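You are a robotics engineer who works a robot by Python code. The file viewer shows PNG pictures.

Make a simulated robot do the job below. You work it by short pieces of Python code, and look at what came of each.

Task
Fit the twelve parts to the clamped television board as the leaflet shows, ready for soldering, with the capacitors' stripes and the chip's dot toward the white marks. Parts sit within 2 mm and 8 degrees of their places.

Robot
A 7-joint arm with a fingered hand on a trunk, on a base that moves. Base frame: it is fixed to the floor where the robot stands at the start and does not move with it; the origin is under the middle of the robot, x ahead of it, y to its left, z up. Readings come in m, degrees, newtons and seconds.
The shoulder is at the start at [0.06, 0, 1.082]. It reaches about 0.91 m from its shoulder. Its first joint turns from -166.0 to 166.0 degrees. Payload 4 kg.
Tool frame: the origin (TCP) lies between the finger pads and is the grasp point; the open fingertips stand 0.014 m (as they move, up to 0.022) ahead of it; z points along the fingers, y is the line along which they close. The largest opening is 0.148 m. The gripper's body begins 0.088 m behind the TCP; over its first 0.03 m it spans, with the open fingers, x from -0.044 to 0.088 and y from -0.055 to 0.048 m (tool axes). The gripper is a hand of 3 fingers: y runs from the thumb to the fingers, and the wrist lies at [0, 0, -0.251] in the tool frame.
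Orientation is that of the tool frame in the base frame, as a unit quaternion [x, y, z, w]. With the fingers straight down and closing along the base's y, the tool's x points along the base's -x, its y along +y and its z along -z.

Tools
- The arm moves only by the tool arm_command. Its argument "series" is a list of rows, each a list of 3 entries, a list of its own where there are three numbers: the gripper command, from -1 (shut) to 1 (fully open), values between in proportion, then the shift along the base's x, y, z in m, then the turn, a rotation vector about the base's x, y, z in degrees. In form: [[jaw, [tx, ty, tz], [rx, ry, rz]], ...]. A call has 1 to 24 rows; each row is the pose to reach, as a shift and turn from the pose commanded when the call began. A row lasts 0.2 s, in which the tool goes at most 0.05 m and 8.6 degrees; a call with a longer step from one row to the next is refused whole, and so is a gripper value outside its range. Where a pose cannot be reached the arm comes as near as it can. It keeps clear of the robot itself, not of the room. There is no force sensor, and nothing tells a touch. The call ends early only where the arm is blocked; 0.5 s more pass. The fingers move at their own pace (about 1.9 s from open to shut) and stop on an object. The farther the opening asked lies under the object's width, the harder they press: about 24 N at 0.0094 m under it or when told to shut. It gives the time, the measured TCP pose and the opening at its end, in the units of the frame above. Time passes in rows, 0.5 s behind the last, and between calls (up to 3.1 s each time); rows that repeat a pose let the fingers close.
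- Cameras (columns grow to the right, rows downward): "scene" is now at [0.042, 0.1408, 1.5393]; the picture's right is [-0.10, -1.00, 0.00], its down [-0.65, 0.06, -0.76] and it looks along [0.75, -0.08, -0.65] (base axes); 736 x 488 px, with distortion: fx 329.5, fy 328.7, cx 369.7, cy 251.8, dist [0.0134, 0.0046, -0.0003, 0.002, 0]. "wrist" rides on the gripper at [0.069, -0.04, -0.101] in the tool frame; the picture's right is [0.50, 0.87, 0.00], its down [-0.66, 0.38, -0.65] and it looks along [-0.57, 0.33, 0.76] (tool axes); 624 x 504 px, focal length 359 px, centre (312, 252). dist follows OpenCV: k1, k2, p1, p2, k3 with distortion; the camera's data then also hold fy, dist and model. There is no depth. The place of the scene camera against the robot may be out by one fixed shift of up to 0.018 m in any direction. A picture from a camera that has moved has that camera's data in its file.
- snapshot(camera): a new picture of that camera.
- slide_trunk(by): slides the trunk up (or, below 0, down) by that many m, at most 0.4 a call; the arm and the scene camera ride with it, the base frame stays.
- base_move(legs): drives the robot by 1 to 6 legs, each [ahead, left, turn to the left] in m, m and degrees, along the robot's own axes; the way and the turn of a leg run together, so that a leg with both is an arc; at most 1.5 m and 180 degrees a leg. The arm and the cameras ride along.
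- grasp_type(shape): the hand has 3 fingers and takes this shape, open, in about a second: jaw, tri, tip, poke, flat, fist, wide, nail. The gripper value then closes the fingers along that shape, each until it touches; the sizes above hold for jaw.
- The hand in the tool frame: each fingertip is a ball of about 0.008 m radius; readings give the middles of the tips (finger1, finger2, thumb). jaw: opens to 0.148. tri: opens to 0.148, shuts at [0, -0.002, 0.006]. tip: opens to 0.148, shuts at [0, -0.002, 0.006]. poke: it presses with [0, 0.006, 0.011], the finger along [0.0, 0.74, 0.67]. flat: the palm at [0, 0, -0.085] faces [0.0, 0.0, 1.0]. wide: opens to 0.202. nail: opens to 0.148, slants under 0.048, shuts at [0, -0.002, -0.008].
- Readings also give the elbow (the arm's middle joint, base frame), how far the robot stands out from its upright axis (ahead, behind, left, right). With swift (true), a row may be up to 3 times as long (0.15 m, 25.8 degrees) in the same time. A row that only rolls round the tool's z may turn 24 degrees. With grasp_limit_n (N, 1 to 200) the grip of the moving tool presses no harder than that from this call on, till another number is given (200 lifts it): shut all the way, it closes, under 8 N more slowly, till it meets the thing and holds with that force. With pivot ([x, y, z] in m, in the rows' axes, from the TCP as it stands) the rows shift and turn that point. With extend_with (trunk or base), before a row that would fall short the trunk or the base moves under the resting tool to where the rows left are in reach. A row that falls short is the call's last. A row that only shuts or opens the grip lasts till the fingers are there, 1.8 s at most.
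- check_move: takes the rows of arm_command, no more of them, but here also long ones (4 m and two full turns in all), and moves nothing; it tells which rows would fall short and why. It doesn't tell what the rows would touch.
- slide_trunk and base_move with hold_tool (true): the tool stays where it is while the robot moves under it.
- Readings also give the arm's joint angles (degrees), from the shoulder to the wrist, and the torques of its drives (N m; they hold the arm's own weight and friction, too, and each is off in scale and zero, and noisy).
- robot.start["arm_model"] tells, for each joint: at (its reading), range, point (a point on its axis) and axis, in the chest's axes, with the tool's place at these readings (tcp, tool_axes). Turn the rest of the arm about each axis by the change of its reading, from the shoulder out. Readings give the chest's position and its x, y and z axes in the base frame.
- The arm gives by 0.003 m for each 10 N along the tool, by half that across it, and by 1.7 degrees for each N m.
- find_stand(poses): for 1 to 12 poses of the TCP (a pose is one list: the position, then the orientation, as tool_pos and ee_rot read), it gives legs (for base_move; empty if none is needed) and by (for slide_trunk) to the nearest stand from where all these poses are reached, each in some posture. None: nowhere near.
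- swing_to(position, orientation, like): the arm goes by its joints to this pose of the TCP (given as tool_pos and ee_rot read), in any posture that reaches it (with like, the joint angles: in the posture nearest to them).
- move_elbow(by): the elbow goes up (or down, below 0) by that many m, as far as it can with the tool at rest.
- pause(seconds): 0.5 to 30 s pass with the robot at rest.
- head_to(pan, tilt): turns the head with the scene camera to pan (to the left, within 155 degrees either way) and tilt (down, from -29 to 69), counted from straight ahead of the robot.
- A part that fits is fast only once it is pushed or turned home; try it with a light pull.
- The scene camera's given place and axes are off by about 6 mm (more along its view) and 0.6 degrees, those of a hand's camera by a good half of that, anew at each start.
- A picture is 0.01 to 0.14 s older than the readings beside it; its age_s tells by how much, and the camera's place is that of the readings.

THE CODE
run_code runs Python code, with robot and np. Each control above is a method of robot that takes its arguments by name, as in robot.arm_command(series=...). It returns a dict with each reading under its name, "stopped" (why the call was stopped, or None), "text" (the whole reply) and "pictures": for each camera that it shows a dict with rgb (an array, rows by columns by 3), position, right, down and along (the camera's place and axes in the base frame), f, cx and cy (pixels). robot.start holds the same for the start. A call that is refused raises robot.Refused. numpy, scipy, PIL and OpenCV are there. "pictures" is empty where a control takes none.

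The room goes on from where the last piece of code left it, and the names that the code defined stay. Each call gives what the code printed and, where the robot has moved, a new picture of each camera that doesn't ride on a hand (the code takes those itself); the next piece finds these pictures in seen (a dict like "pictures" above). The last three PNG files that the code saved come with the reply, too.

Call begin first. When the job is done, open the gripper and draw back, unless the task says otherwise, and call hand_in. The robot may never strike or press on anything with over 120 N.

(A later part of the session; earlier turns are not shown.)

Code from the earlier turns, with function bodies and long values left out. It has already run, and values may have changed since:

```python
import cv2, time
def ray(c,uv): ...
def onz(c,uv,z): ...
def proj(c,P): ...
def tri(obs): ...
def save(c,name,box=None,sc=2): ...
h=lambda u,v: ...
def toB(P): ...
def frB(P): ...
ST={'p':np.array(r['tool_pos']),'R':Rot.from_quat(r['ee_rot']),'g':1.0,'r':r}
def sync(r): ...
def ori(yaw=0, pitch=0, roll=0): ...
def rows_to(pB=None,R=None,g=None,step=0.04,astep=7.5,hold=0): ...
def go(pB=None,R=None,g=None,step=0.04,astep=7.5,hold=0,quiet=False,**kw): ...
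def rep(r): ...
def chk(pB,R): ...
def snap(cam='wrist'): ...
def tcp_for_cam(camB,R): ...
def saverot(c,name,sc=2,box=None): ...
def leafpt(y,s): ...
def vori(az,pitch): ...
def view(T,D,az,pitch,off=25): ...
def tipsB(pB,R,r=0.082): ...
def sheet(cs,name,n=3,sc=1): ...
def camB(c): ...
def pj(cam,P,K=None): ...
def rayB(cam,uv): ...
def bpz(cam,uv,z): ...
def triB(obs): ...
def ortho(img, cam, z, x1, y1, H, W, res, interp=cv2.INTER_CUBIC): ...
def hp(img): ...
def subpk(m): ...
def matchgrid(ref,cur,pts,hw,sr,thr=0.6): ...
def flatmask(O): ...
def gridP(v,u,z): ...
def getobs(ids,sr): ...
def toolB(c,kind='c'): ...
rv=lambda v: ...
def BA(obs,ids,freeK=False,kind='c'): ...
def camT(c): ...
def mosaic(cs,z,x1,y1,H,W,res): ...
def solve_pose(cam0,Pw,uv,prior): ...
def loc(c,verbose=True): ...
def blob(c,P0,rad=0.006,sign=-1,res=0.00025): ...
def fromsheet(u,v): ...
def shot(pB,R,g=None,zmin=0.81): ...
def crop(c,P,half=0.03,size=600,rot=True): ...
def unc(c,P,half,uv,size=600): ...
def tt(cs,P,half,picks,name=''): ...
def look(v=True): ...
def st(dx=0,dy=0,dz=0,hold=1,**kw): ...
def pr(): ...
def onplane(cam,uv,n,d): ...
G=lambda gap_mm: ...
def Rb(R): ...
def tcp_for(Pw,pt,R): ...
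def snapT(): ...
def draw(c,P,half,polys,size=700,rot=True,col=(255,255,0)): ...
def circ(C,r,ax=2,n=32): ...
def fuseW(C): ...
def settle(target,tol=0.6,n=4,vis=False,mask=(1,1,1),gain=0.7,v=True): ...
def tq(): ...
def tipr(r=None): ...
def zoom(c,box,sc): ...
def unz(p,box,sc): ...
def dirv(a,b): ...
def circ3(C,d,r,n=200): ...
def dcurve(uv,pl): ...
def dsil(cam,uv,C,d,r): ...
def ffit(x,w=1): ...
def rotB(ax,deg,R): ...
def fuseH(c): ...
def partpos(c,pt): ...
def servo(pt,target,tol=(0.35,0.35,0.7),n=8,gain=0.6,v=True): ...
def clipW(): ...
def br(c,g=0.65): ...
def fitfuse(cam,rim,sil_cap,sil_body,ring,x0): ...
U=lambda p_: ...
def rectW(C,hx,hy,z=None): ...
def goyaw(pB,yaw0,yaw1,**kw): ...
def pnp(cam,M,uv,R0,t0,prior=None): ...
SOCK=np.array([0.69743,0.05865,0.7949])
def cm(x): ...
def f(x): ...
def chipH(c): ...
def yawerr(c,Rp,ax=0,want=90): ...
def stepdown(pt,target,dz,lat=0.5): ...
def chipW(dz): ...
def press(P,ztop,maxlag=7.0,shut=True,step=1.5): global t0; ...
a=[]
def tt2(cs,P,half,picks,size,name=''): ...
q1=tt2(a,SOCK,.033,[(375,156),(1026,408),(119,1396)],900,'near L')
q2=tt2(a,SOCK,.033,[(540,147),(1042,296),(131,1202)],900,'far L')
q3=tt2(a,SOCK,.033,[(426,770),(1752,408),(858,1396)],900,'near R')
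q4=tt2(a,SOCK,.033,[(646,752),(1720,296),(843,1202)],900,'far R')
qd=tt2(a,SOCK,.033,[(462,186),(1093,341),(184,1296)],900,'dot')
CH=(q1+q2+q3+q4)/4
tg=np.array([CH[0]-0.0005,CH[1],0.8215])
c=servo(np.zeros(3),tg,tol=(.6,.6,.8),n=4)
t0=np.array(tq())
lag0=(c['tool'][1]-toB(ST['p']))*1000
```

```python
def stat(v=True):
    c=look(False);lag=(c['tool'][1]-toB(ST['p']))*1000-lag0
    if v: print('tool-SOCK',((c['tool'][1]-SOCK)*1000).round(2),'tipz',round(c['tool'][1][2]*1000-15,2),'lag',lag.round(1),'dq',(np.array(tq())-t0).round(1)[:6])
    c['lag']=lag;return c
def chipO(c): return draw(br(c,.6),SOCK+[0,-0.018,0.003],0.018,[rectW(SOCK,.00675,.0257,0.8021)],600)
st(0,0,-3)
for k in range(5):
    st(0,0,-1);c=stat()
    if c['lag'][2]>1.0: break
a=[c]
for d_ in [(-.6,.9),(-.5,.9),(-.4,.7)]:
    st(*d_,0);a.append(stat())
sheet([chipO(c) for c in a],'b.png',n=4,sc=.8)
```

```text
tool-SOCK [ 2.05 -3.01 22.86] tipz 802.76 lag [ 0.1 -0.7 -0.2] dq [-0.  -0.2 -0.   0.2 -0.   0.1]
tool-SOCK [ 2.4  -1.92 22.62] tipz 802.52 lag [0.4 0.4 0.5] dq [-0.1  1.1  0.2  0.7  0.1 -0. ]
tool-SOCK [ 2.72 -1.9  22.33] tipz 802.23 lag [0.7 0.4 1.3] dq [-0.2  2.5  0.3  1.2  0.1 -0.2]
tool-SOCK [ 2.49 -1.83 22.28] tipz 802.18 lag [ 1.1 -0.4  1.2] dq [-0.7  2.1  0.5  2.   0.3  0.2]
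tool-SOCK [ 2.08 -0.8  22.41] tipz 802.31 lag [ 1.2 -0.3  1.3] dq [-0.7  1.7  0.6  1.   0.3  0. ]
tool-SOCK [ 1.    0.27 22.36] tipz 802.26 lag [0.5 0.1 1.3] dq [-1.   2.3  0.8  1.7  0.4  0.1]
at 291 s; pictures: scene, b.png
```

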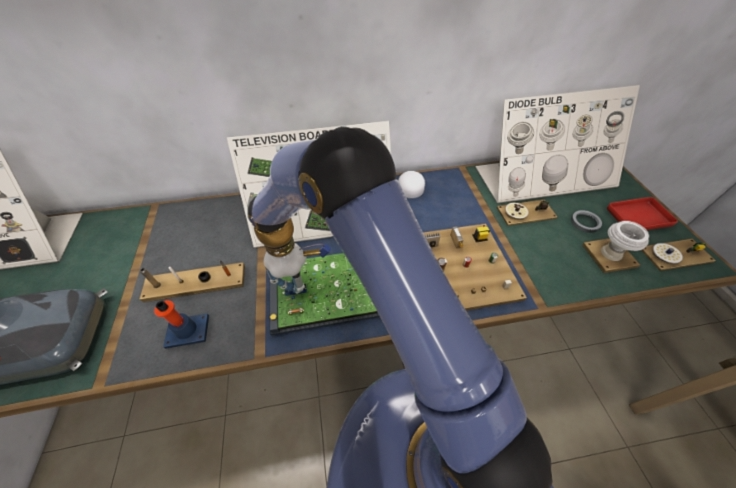

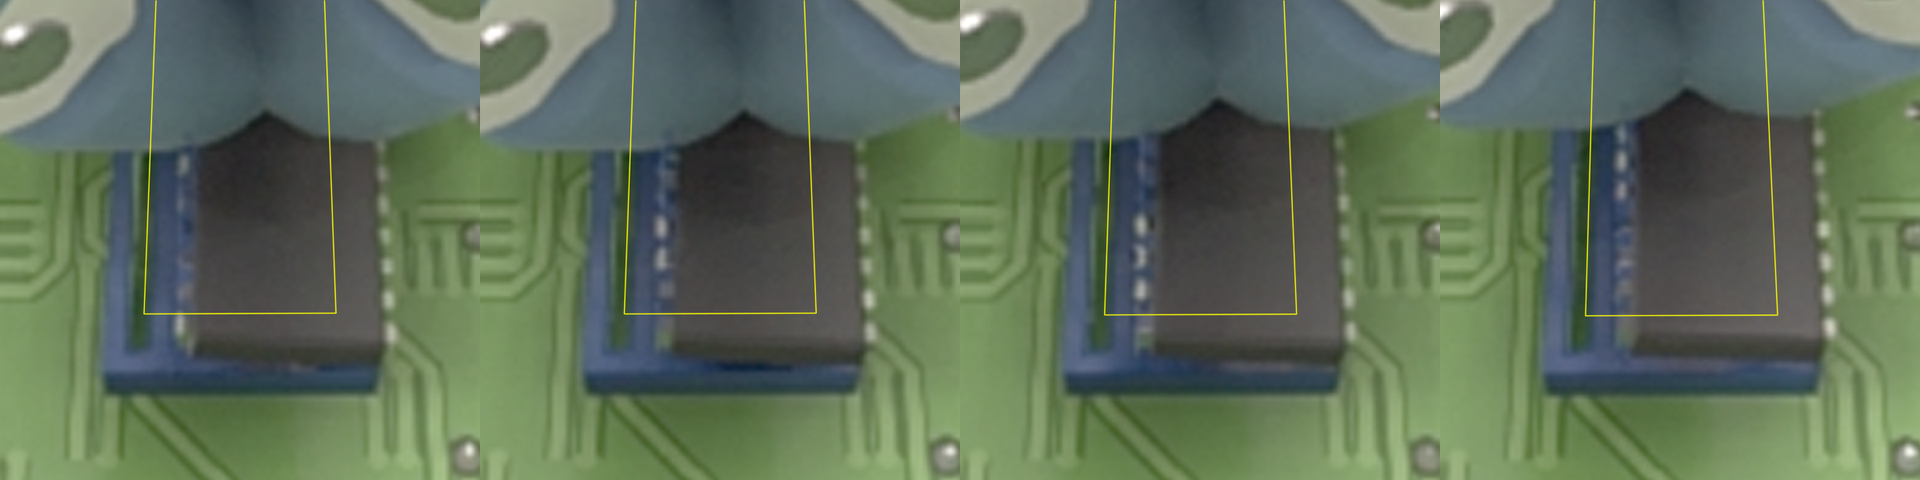

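```python
st(0.5,-0.5,2);st(0,0,6);go(toB(ST['p'])+[0,0,0.035],step=0.015,quiet=True)
def chipmeas(c,z=0.8021,show=True):
    res=0.0001;o=ortho(c['rgb'],c['cam'],z,SOCK[0]+0.016,SOCK[1]+0.035,320,700,res)
    o=(255*(o/255.)**.7).astype(np.uint8).copy()
    cv2.rectangle(o,(350-257,160-67),(350+257,160+68),(255,255,0),1)
    return o
pB,R=view([0.70,0.058,0.797],.175,0,-20);go(pB,vori(45,-10),g=G(70),hold=3);go(pB,R,hold=2);c=look()
save(chipmeas(c),'b.png',sc=2)
```

```text
t 295.6 pB [0.7253 0.0585 0.849 ] err mm [ 0.2  0.4 -0.1] deg [-0.23 -0.03  0.04] gap 0.0701 q [-31.4, 52.2, -4.4, 74.4, 0.6, 63.1, -76.8]
t 297.5 pB [0.7261 0.0589 0.8488] err mm [ 1.   0.8 -0.3] deg [ 0.2  -0.02 -0.08] gap 0.0702 q [-28.5, 60.0, -9.9, 61.4, 16.5, 78.5, -43.7]
loc n 625 med 0.11 tool [726.21  58.57 849.65] vs read [ 0.1  -0.33  0.85] vs cmd [1.06 0.42 0.5 ] [ 0.12  0.07 -0.16]
at 298 s; pictures: scene, b.png
```

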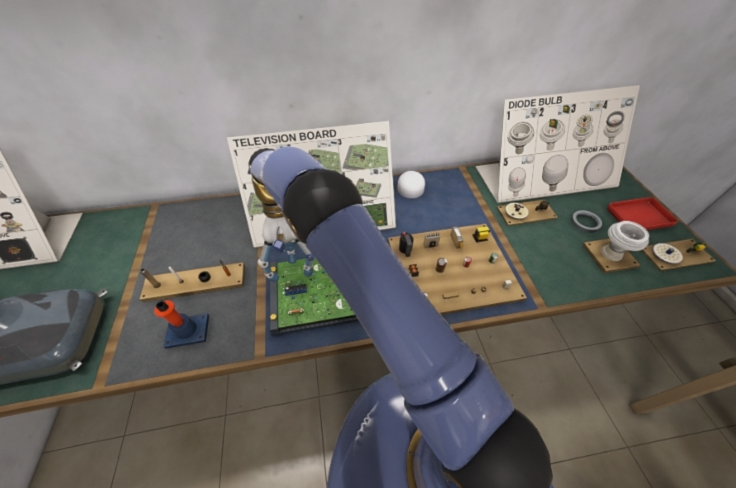

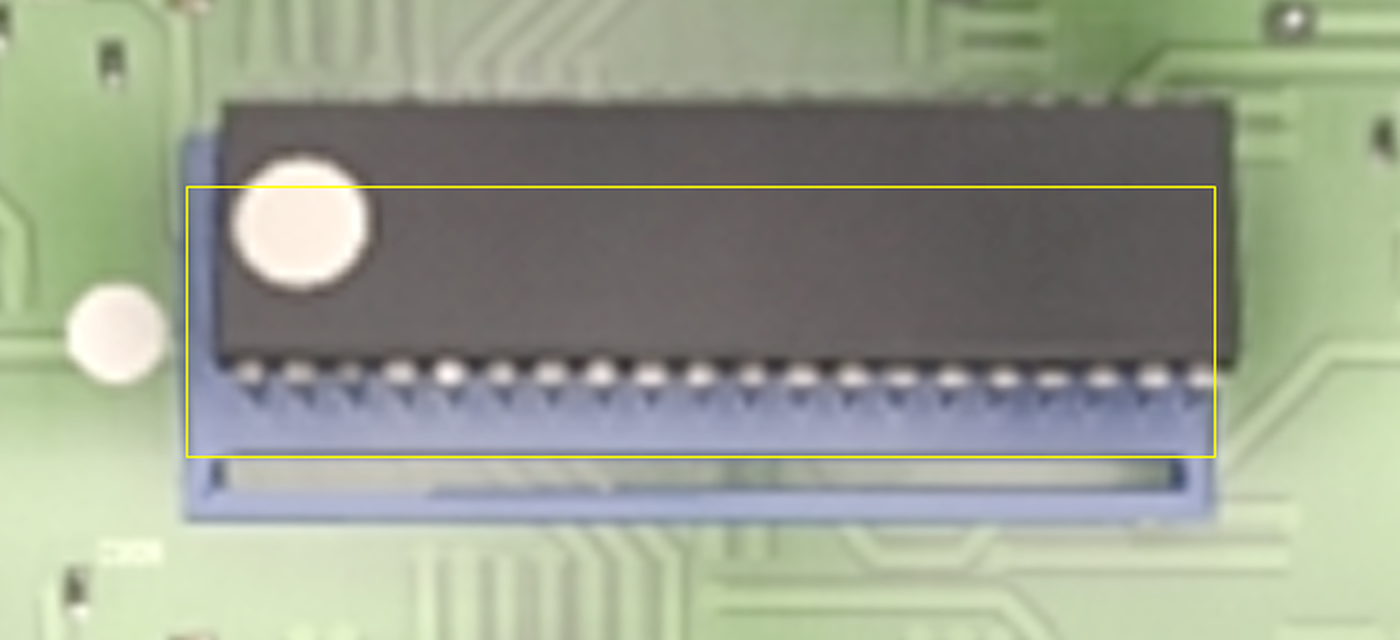

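```python
a=[c]
for T,D,az,pi in [([0.70,0.058,0.797],.17,-45,12),([0.70,0.058,0.797],.165,-90,14)]:
    pB,R=view(T,D,az,pi);print(tipsB(pB,R,.043)[:,2]);go(pB,R,hold=2);a.append(look())
sheet([draw(br(c,.6),SOCK,0.033,[],900) for c in a],'b.png',n=2)
```

```text
[0.8402 0.8536 0.8402]
t 299.6 pB [0.6984 0.0606 0.8508] err mm [0.6 0.2 0.2] deg [ 0.15 -0.22  0.23] gap 0.0702 q [-57.0, 45.2, -30.9, 97.1, 15.0, 40.6, 8.4]
loc n 782 med 0.08 tool [699.17  60.12 850.62] vs read [ 0.8  -0.53 -0.18] vs cmd [ 1.4  -0.31  0.06] [ 0.19 -0.07  0.15]
[0.8355 0.8511 0.8355]
t 301.5 pB [0.7018 0.06   0.8467] err mm [ 1.7 -0.1  0.2] deg [ 0.23  0.06 -0.06] gap 0.0702 q [-60.0, 55.5, -41.0, 84.2, 24.9, 58.9, 46.8]
loc n 786 med 0.11 tool [701.62  59.63 847.1 ] vs read [-0.23 -0.33  0.4 ] vs cmd [ 1.48 -0.39  0.57] [ 0.23  0.17 -0.12]
at 302 s; pictures: scene, b.png
```

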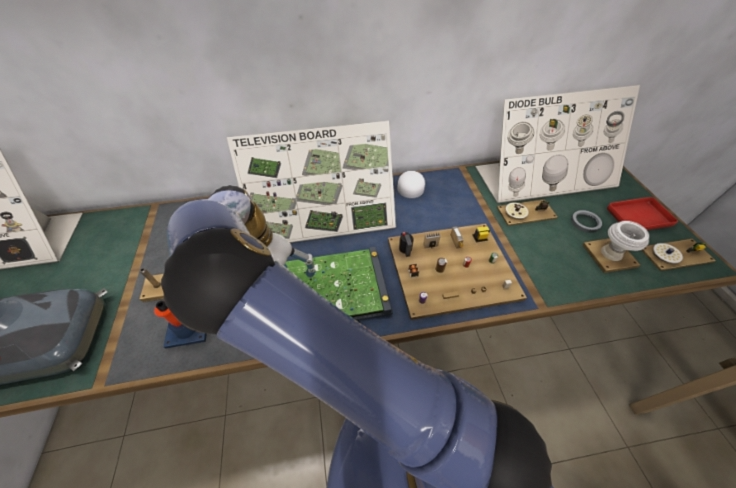

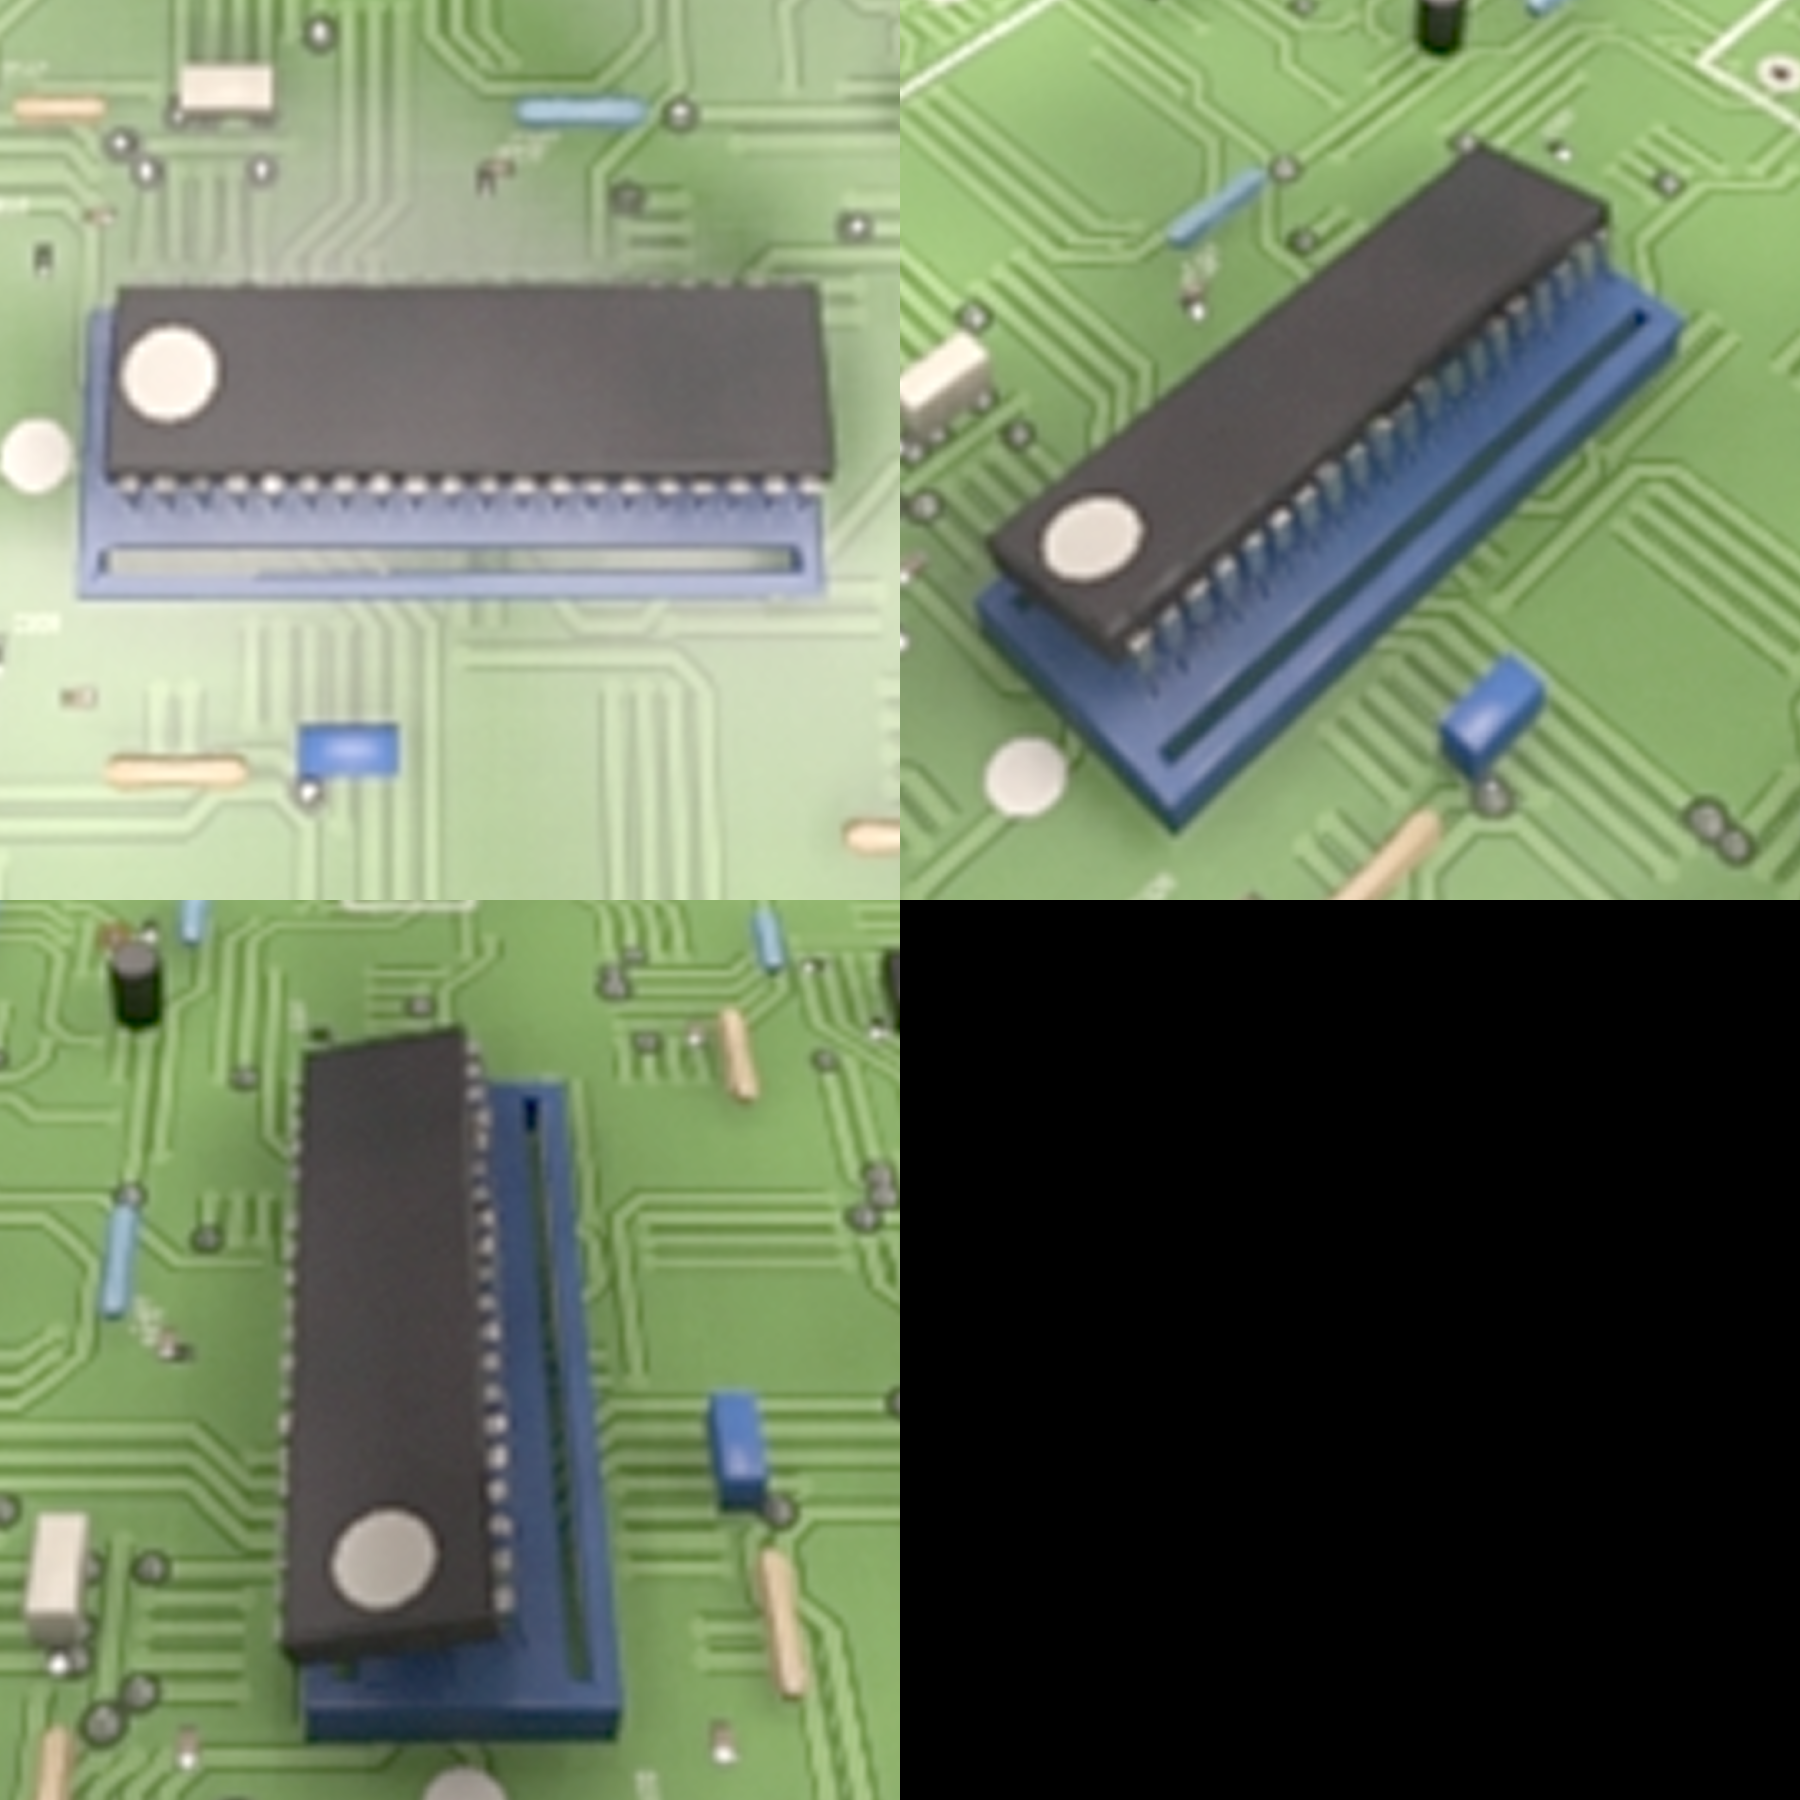

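```python
q1=tt2(a,SOCK,.033,[(106,467),(1108,630),(494,1613)],900,'near L')
q2=tt2(a,SOCK,.033,[(119,287),(987,537),(283,1635)],900,'far L')
q3=tt2(a,SOCK,.033,[(834,471),(1610,206),(464,1026)],900,'near R')
q4=tt2(a,SOCK,.033,[(818,287),(1482,143),(306,1052)],900,'far R')
qd=tt2(a,SOCK,.033,[(170,373),(1092,538),(385,1559)],900,'dot')
tt2(a,SOCK,.033,[(135,506),(1150,694),None],900,'pin tip')
CH=(q1+q2+q3+q4)/4;print((CH-SOCK)*1000,(qd-CH)*1000); w=(q2+q4-q1-q3)/2;print(np.linalg.norm(w)*1000,np.degrees(np.arctan2(w[2],w[0])))
```

```text
near L [695.89  83.02 801.48] 0.7
far L [708.79  82.99 798.34] 0.4
near R [695.56  31.56 801.03] 0.1
far R [708.61  31.44 797.94] 0.1
dot [702.45  78.81 800.33] 0.1
pin tip [693.67  81.61 795.07] 0.2
[ 4.7832 -1.3985  4.7948] [ 0.2394 21.5591  0.6315]
13.343315107903443 -13.497063090266165
at 302 s; pictures: none, as the robot has not moved
```

```python
R=ori(-90,-7.5);print(Rb(R))
GP=np.array([0,-0.0052,0.007])     # point between the tip centres
tgt=np.array([0.7022,0.05725,0.8010])
go(tcp_for(tgt+[0,0,0.04],GP,R),R,g=G(42),hold=2)
go(tcp_for(tgt+[-0.001,0,0.012],GP,R),step=0.015,hold=1)
c=servo(GP,tgt+[0,0,0.008],tol=(.5,.5,1),n=4);t0=np.array(tq());lag0=(c['tool'][1]-toB(ST['p']))*1000
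st(0,0,-4);c=servo(GP,tgt+[0,0,0.003],tol=(.5,.5,.6),n=4)
for k in range(5):
    c=stepdown(GP,tgt,-0.9)
    if partpos(c,GP)[2]-tgt[2]<0.0003 or tq()[1]-t0[1]>1.2: break
save(draw(br(c,.6),SOCK,0.04,[],1000),'b.png',sc=1)
```

```text
[[ 0.      0.9914 -0.1305]
 [ 1.     -0.      0.    ]
 [ 0.     -0.1305 -0.9914]]
t 303.3 pB [0.7092 0.0577 0.847 ] err mm [ 1.   0.4 -0.3] deg [0.02 0.01 0.12] gap 0.0423 q [-43.8, 51.0, -27.0, 83.3, 27.9, 59.4, 8.3]
t 304.1 pB [0.7084 0.0561 0.8183] err mm [ 1.1 -1.2 -1. ] deg [0.01 0.01 0.02] gap 0.0423 q [-42.9, 53.7, -25.6, 83.5, 28.8, 56.4, 7.6]
servo 2 err [-0.19 -0.16  0.55] ok True tq [0.28, -14.02, -1.75, -4.67, 0.06, 0.13, 0.01] gap 0.0423
servo 2 err [-0.07 -0.26 -0.26] ok True tq [0.7, -13.6, -2.09, -4.66, -0.12, 0.26, 0.03] gap 0.0423
part [ 0.01 -0.04  2.65] lag [ 1.6 -0.4  0.1] dq [ 0.5  0.4 -0.4  0.1 -0.2  0.1] (array([29.9, 28.9, 29.6]), array([6.2, 5.4, 6. ]), 0.0422)
part [-0.09  0.46  2.13] lag [1.5 0.1 0.5] dq [ 0.9  0.9 -0.4  0.8 -0.3 -0.1] (array([28.4, 28.9, 29.6]), array([5.5, 5.4, 6. ]), 0.0419)
part [-0.06  0.63  1.76] lag [1.5 0.5 1. ] dq [ 1.1  1.5 -0.4  1.3 -0.5 -0. ] (array([28.4, 28.9, 29.6]), array([5.5, 5.4, 6. ]), 0.0425)
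at 309 s; pictures: scene, b.png
```

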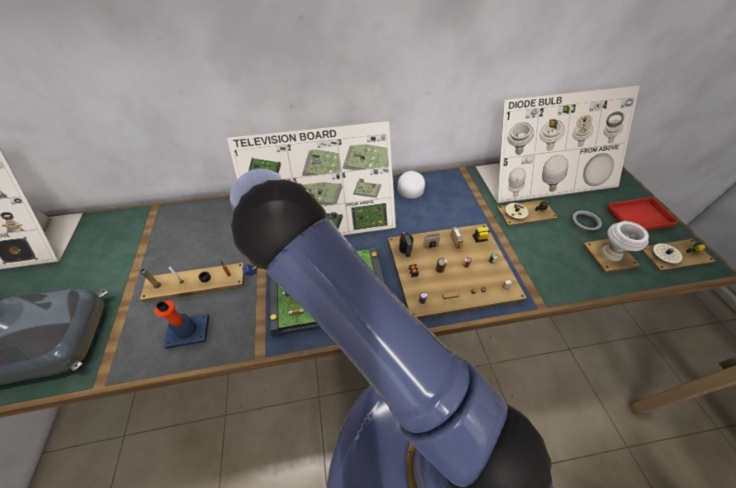

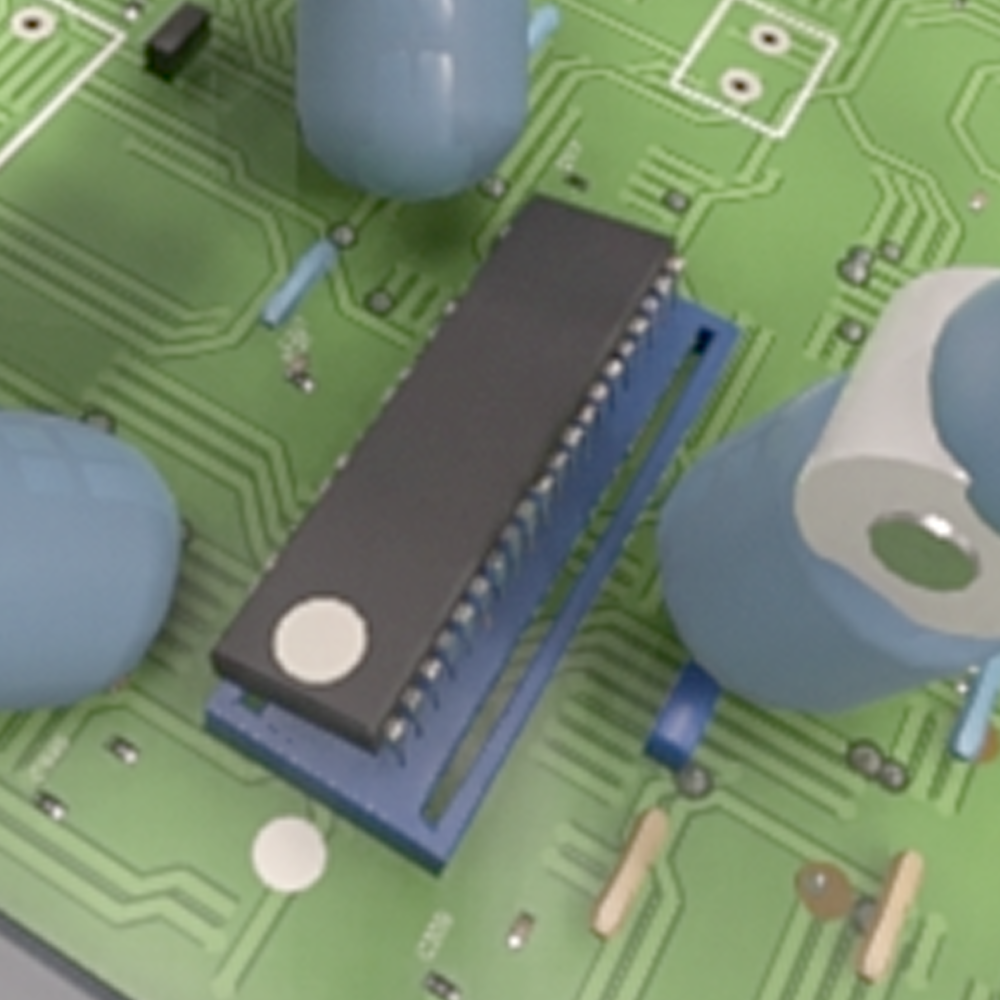

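```python
st(0,0,5);go(toB(ST['p'])+[0,0,0.04],step=0.015,quiet=True)
go([0.70,0.057,0.86],ori(0,-3))
R=ori(90,-7.5);print(Rb(R))
go(tcp_for(tgt+[0,0,0.04],GP,R),R,g=G(36),hold=2)
go(tcp_for(tgt+[-0.001,0,0.012],GP,R),step=0.015,hold=1)
c=servo(GP,tgt+[0,0,0.008],tol=(.5,.5,1),n=4);t0=np.array(tq());lag0=(c['tool'][1]-toB(ST['p']))*1000
st(0,0,-4);c=servo(GP,tgt+[0,0,0.003],tol=(.5,.5,.6),n=4)
for k in range(5):
    c=stepdown(GP,tgt,-0.9)
    if partpos(c,GP)[2]-tgt[2]<0.0003 or tq()[1]-t0[1]>1.2: break
save(draw(br(c,.6),SOCK,0.04,[],1000),'b.png',sc=1)
```

```text
t 313.7 pB [0.7015 0.0578 0.8598] err mm [ 1.5  0.8 -0.2] deg [ 0.13 -0.08  0.16] gap 0.0423 q [-32.4, 42.9, -6.4, 90.5, 7.6, 49.6, -67.5]
[[-0.     -0.9914 -0.1305]
 [-1.      0.      0.    ]
 [ 0.      0.1305 -0.9914]]
t 316.9 pB [0.6988 0.0574 0.8466] err mm [ 0.8  0.1 -2. ] deg [-0.28 -0.17  0.04] gap 0.0354 q [-17.3, 47.1, 14.6, 86.4, -9.0, 54.4, -146.2]
t 317.6 pB [0.6975 0.0585 0.8201] err mm [ 0.5  1.3 -0.5] deg [-0.16  0.05 -0.13] gap 0.0354 q [-17.6, 49.9, 14.4, 86.7, -9.7, 51.4, -145.6]
servo 2 err [-0.01 -0.09  1.  ] ok True tq [0.35, -13.33, 2.07, -5.11, -0.04, 0.11, 0.06] gap 0.0354
servo 1 err [0.18 0.15 0.39] ok True tq [0.39, -13.49, 2.1, -5.17, -0.02, 0.14, 0.04] gap 0.0354
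part [0.18 0.14 3.41] lag [-0.1 -0.   0.2] dq [ 0.2 -0.3  0.1  0.1  0.   0. ] (array([26.4, 25.6, 25.8]), array([5.9, 6.5, 6. ]), 0.0354)
part [ 0.17 -0.75  2.15] lag [ 0.  -0.8 -0.2] dq [ 0.2 -0.1  0.1  0.1  0.   0. ] (array([26.4, 25.6, 25.8]), array([5.9, 6.5, 6. ]), 0.0354)
part [0.42 0.42 1.54] lag [ 0.3 -0.1  0.1] dq [ 0.1  0.1  0.1 -0.2  0.  -0. ] (array([26.4, 25.6, 25.8]), array([5.9, 6.5, 6. ]), 0.0354)
part [ 0.49 -0.36  0.19] lag [ 0.6 -0.6 -0.4] dq [ 0.1 -0.5  0.1  0.2  0.   0. ] (array([26.4, 25.6, 25.8]), array([5.9, 6.5, 6. ]), 0.0356)
at 322 s; pictures: scene, b.png
```

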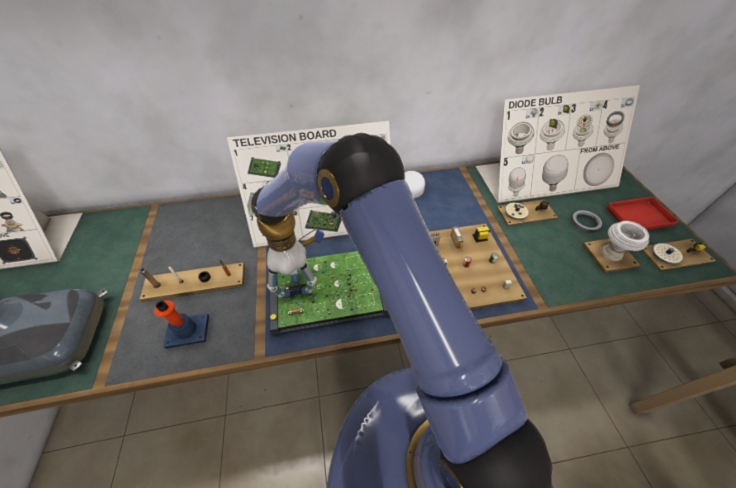

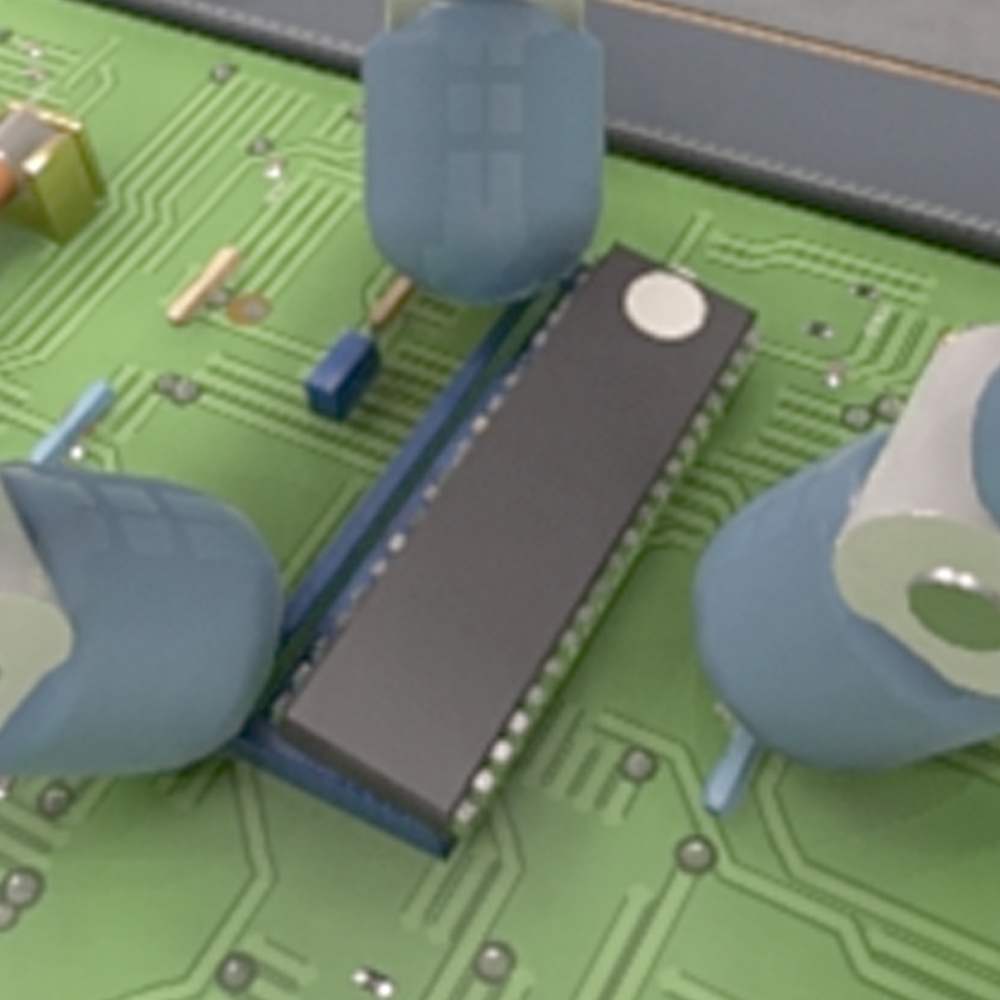

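```python
c=stepdown(GP,tgt,-0.7)
a=[]
go(g=G(28),hold=4,quiet=True,grasp_limit_n=2);a.append(stat());print(ST['r']['fingertips'],ST['r']['finger_gap'])
go(g=G(23),hold=6,quiet=True);a.append(stat());print(ST['r']['fingertips'],ST['r']['finger_gap'])
sheet([draw(br(c,.6),SOCK,0.04,[],900) for c in a],'b.png',n=2)
```

```text
part [ 0.57 -0.31  0.15] lag [ 0.9 -0.8  0.3] dq [0.2 0.  0.1 0.2 0.1 0. ] (array([26.4, 25.6, 25.8]), array([5.9, 6.5, 6. ]), 0.0356)
tool-SOCK [ 1.16 -1.5  13.51] tipz 793.41 lag [ 1.4 -0.8  0. ] dq [ 0.2 -0.1  0.  -0.1  0.   0. ]
[[0.0173, 0.0098, 0.0049], [-0.0171, 0.0096, 0.0048], [0.0003, -0.0226, 0.0055]] 0.0297
tool-SOCK [ 1.26 -1.55 13.67] tipz 793.57 lag [ 1.5 -0.8  0.2] dq [0.1 0.  0.2 0.4 0.1 0.1]
[[0.0157, 0.009, 0.0041], [-0.0163, 0.0086, 0.0052], [0.0007, -0.0192, 0.0063]] 0.0226
at 326 s; pictures: scene, b.png
```

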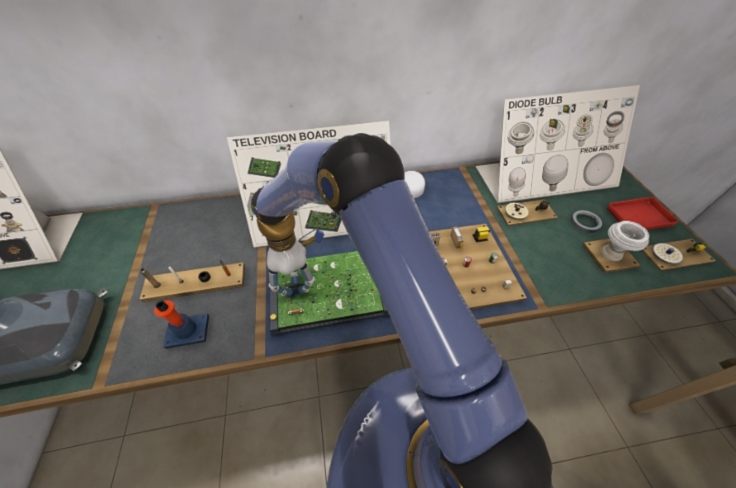

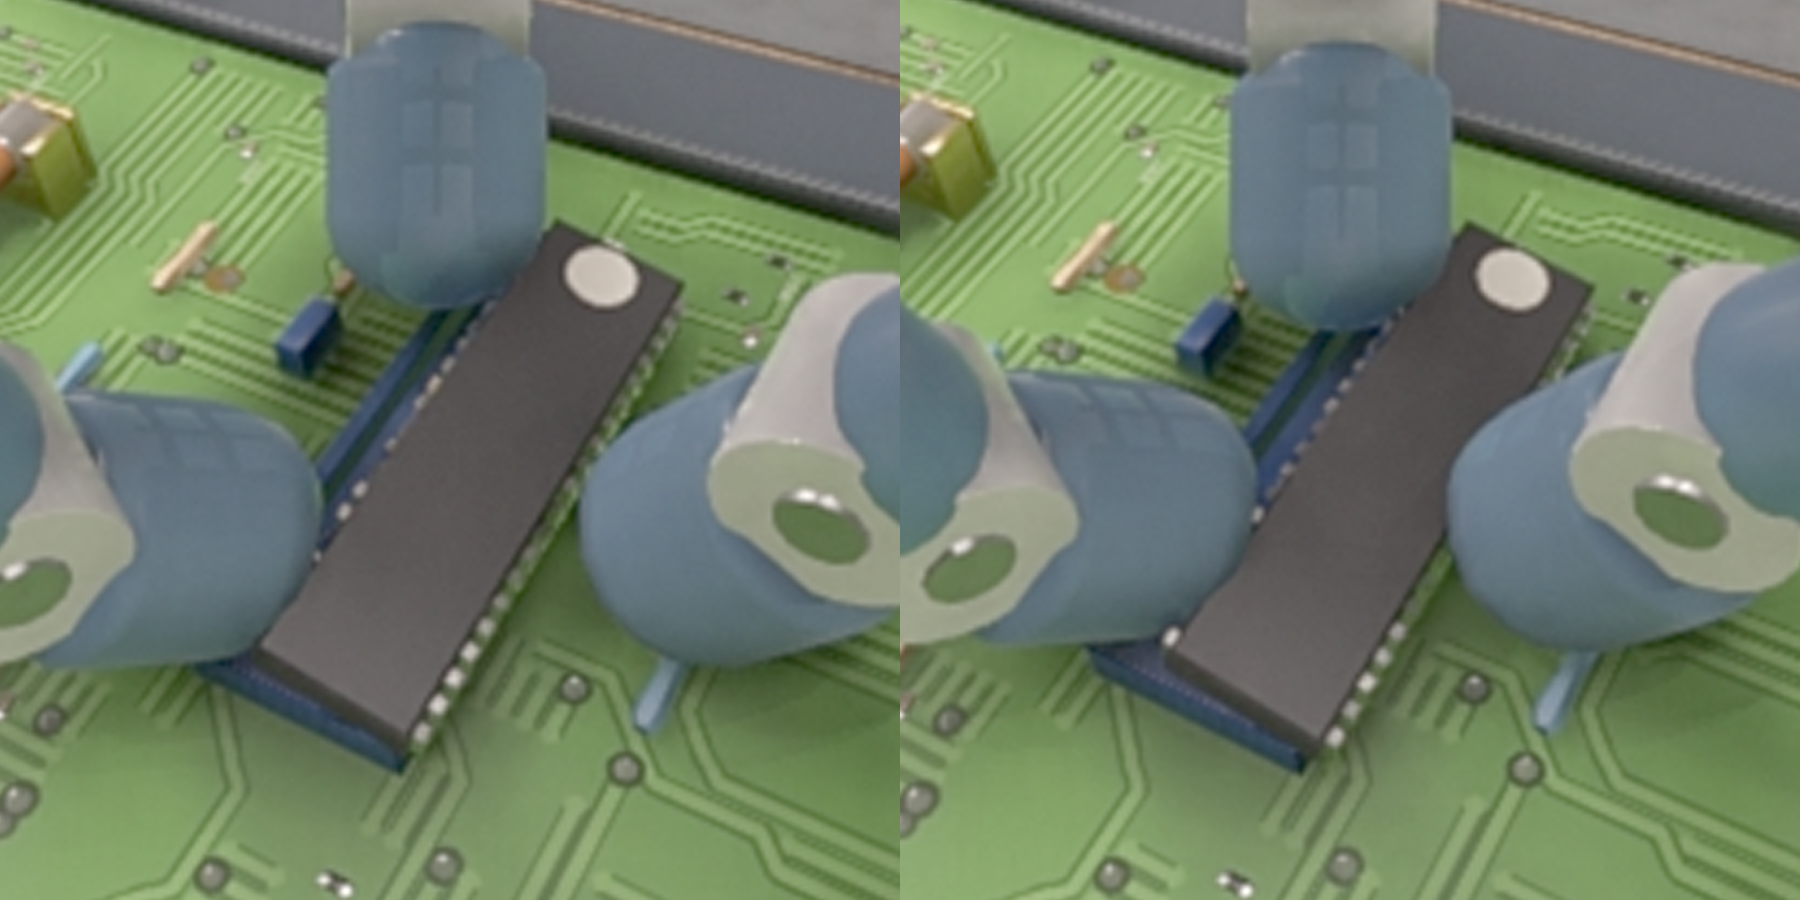

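```python
a=[]
go(g=G(17),hold=6,quiet=True);a.append(stat());print(ST['r']['fingertips'],ST['r']['finger_gap'])
st(0,0,2.5);a.append(stat());print(ST['r']['fingertips'],ST['r']['finger_gap'])
sheet([draw(br(c,.6),SOCK,0.04,[],900) for c in a],'b.png',n=2)
```

```text
tool-SOCK [ 1.22 -1.48 13.69] tipz 793.59 lag [ 1.5 -0.8  0.2] dq [0.2 0.1 0.1 0.4 0.1 0.1]
[[0.013, 0.0078, 0.0048], [-0.0139, 0.008, 0.0052], [-0.0007, -0.0183, 0.0045]] 0.0219
tool-SOCK [ 1.28 -1.39 15.49] tipz 795.39 lag [ 1.5 -0.7 -0.5] dq [ 0.3 -0.2  0.2  0.2  0.1  0.1]
[[0.0122, 0.0077, 0.0046], [-0.0139, 0.008, 0.0052], [-0.0007, -0.0183, 0.0045]] 0.0219
at 328 s; pictures: scene, b.png
```

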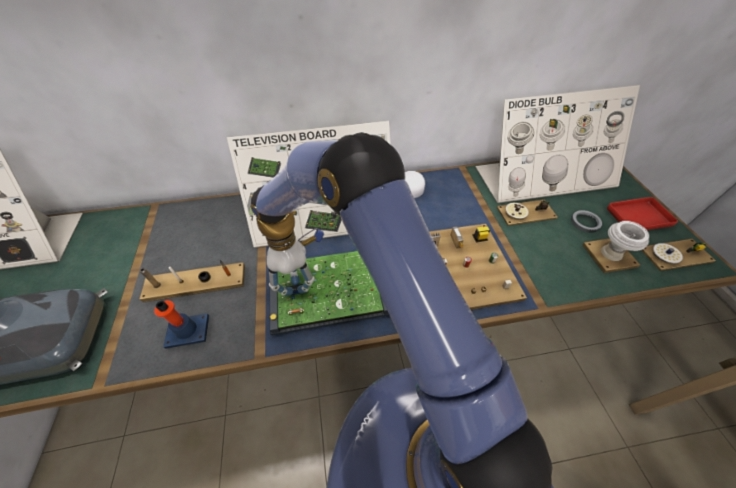

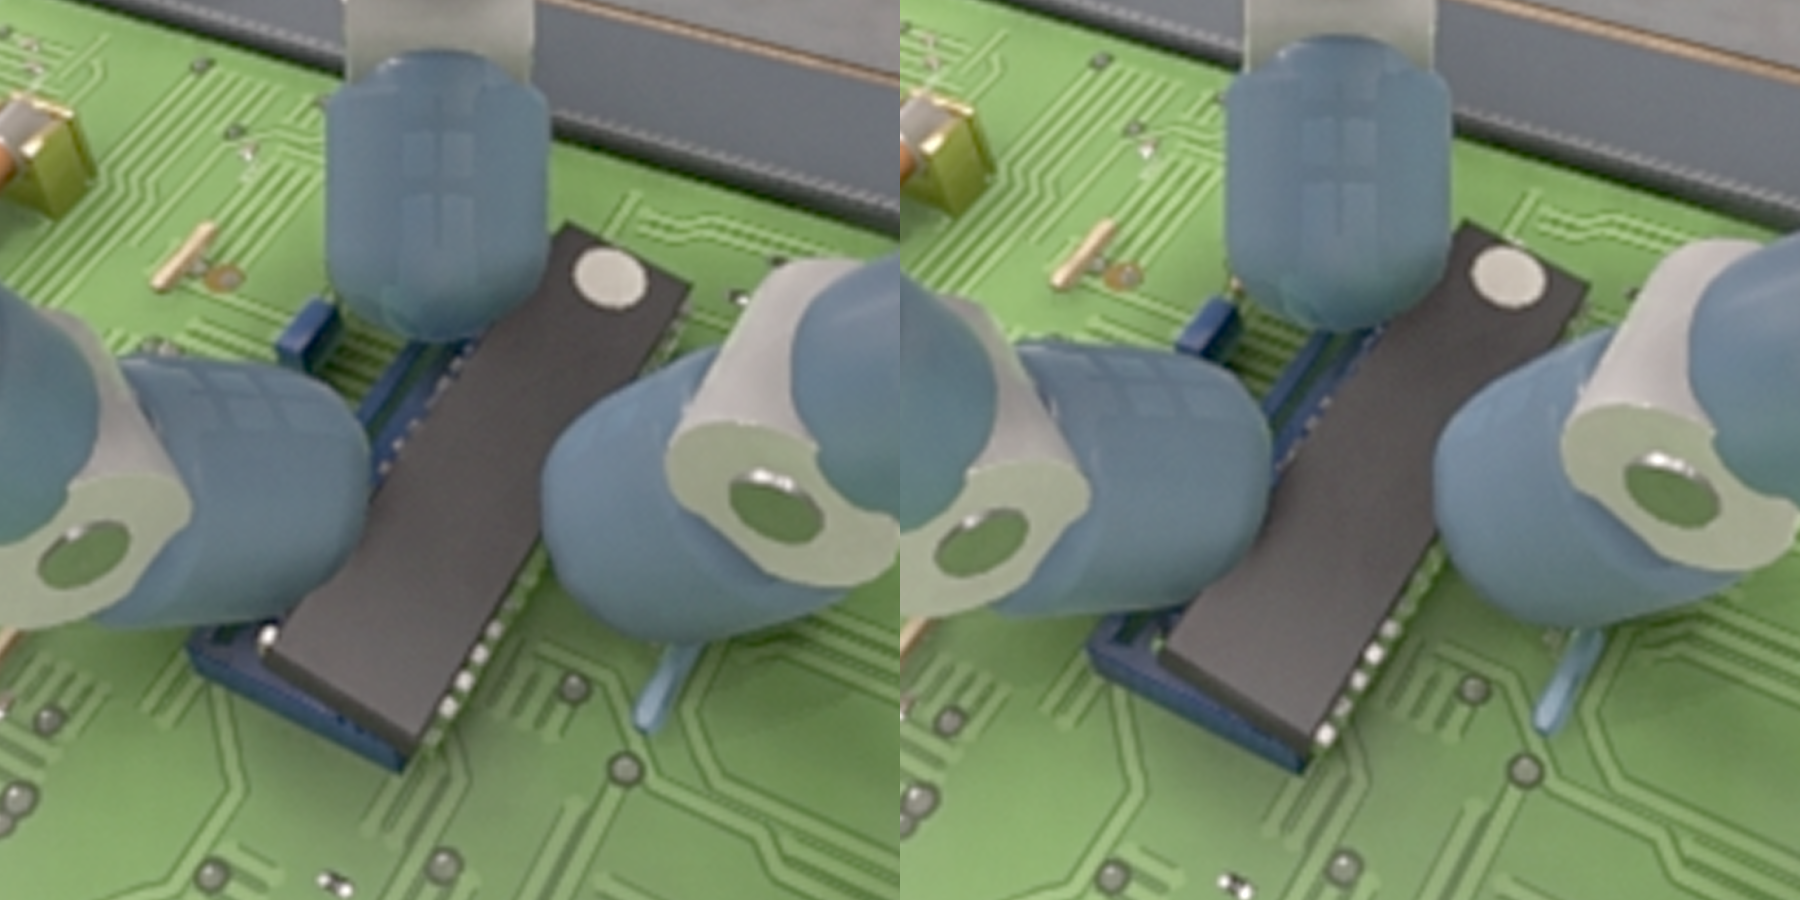

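```python
a=[]
st(0.3,0,-2.5);stat()
for k in range(4):
    st(0,0,-1);c=stat()
    if c['lag'][2]>1.2: break
print(ST['r']['fingertips'],ST['r']['finger_gap']);a.append(c)
go(g=G(14),hold=6,quiet=True,grasp_limit_n=4);a.append(stat());print(ST['r']['fingertips'],ST['r']['finger_gap'])
sheet([draw(br(c,.6),SOCK,0.04,[],900) for c in a],'b.png',n=2)
```

```text
tool-SOCK [ 1.32 -1.26 14.16] tipz 794.06 lag [ 1.3 -0.6  0.7] dq [ 0.   1.1 -0.1  0.3 -0.  -0.3]
tool-SOCK [ 1.06 -1.02 13.38] tipz 793.28 lag [ 1.  -0.3  0.9] dq [-0.1  1.2  0.1  1.5  0.2 -0. ]
tool-SOCK [ 1.33 -0.93 13.09] tipz 792.99 lag [ 1.3 -0.2  1.6] dq [ 0.1  1.6 -0.   1.2  0.  -0.2]
[[0.0122, 0.0077, 0.0046], [-0.0125, 0.008, 0.0048], [0.0002, -0.018, 0.0052]] 0.0227
tool-SOCK [ 1.31 -0.99 12.97] tipz 792.87 lag [ 1.2 -0.3  1.5] dq [ 0.   1.6  0.   1.   0.1 -0.3]
[[0.012, 0.008, 0.0043], [-0.0125, 0.0082, 0.0037], [-0.0004, -0.0166, 0.0049]] 0.021
at 332 s; pictures: scene, b.png
```

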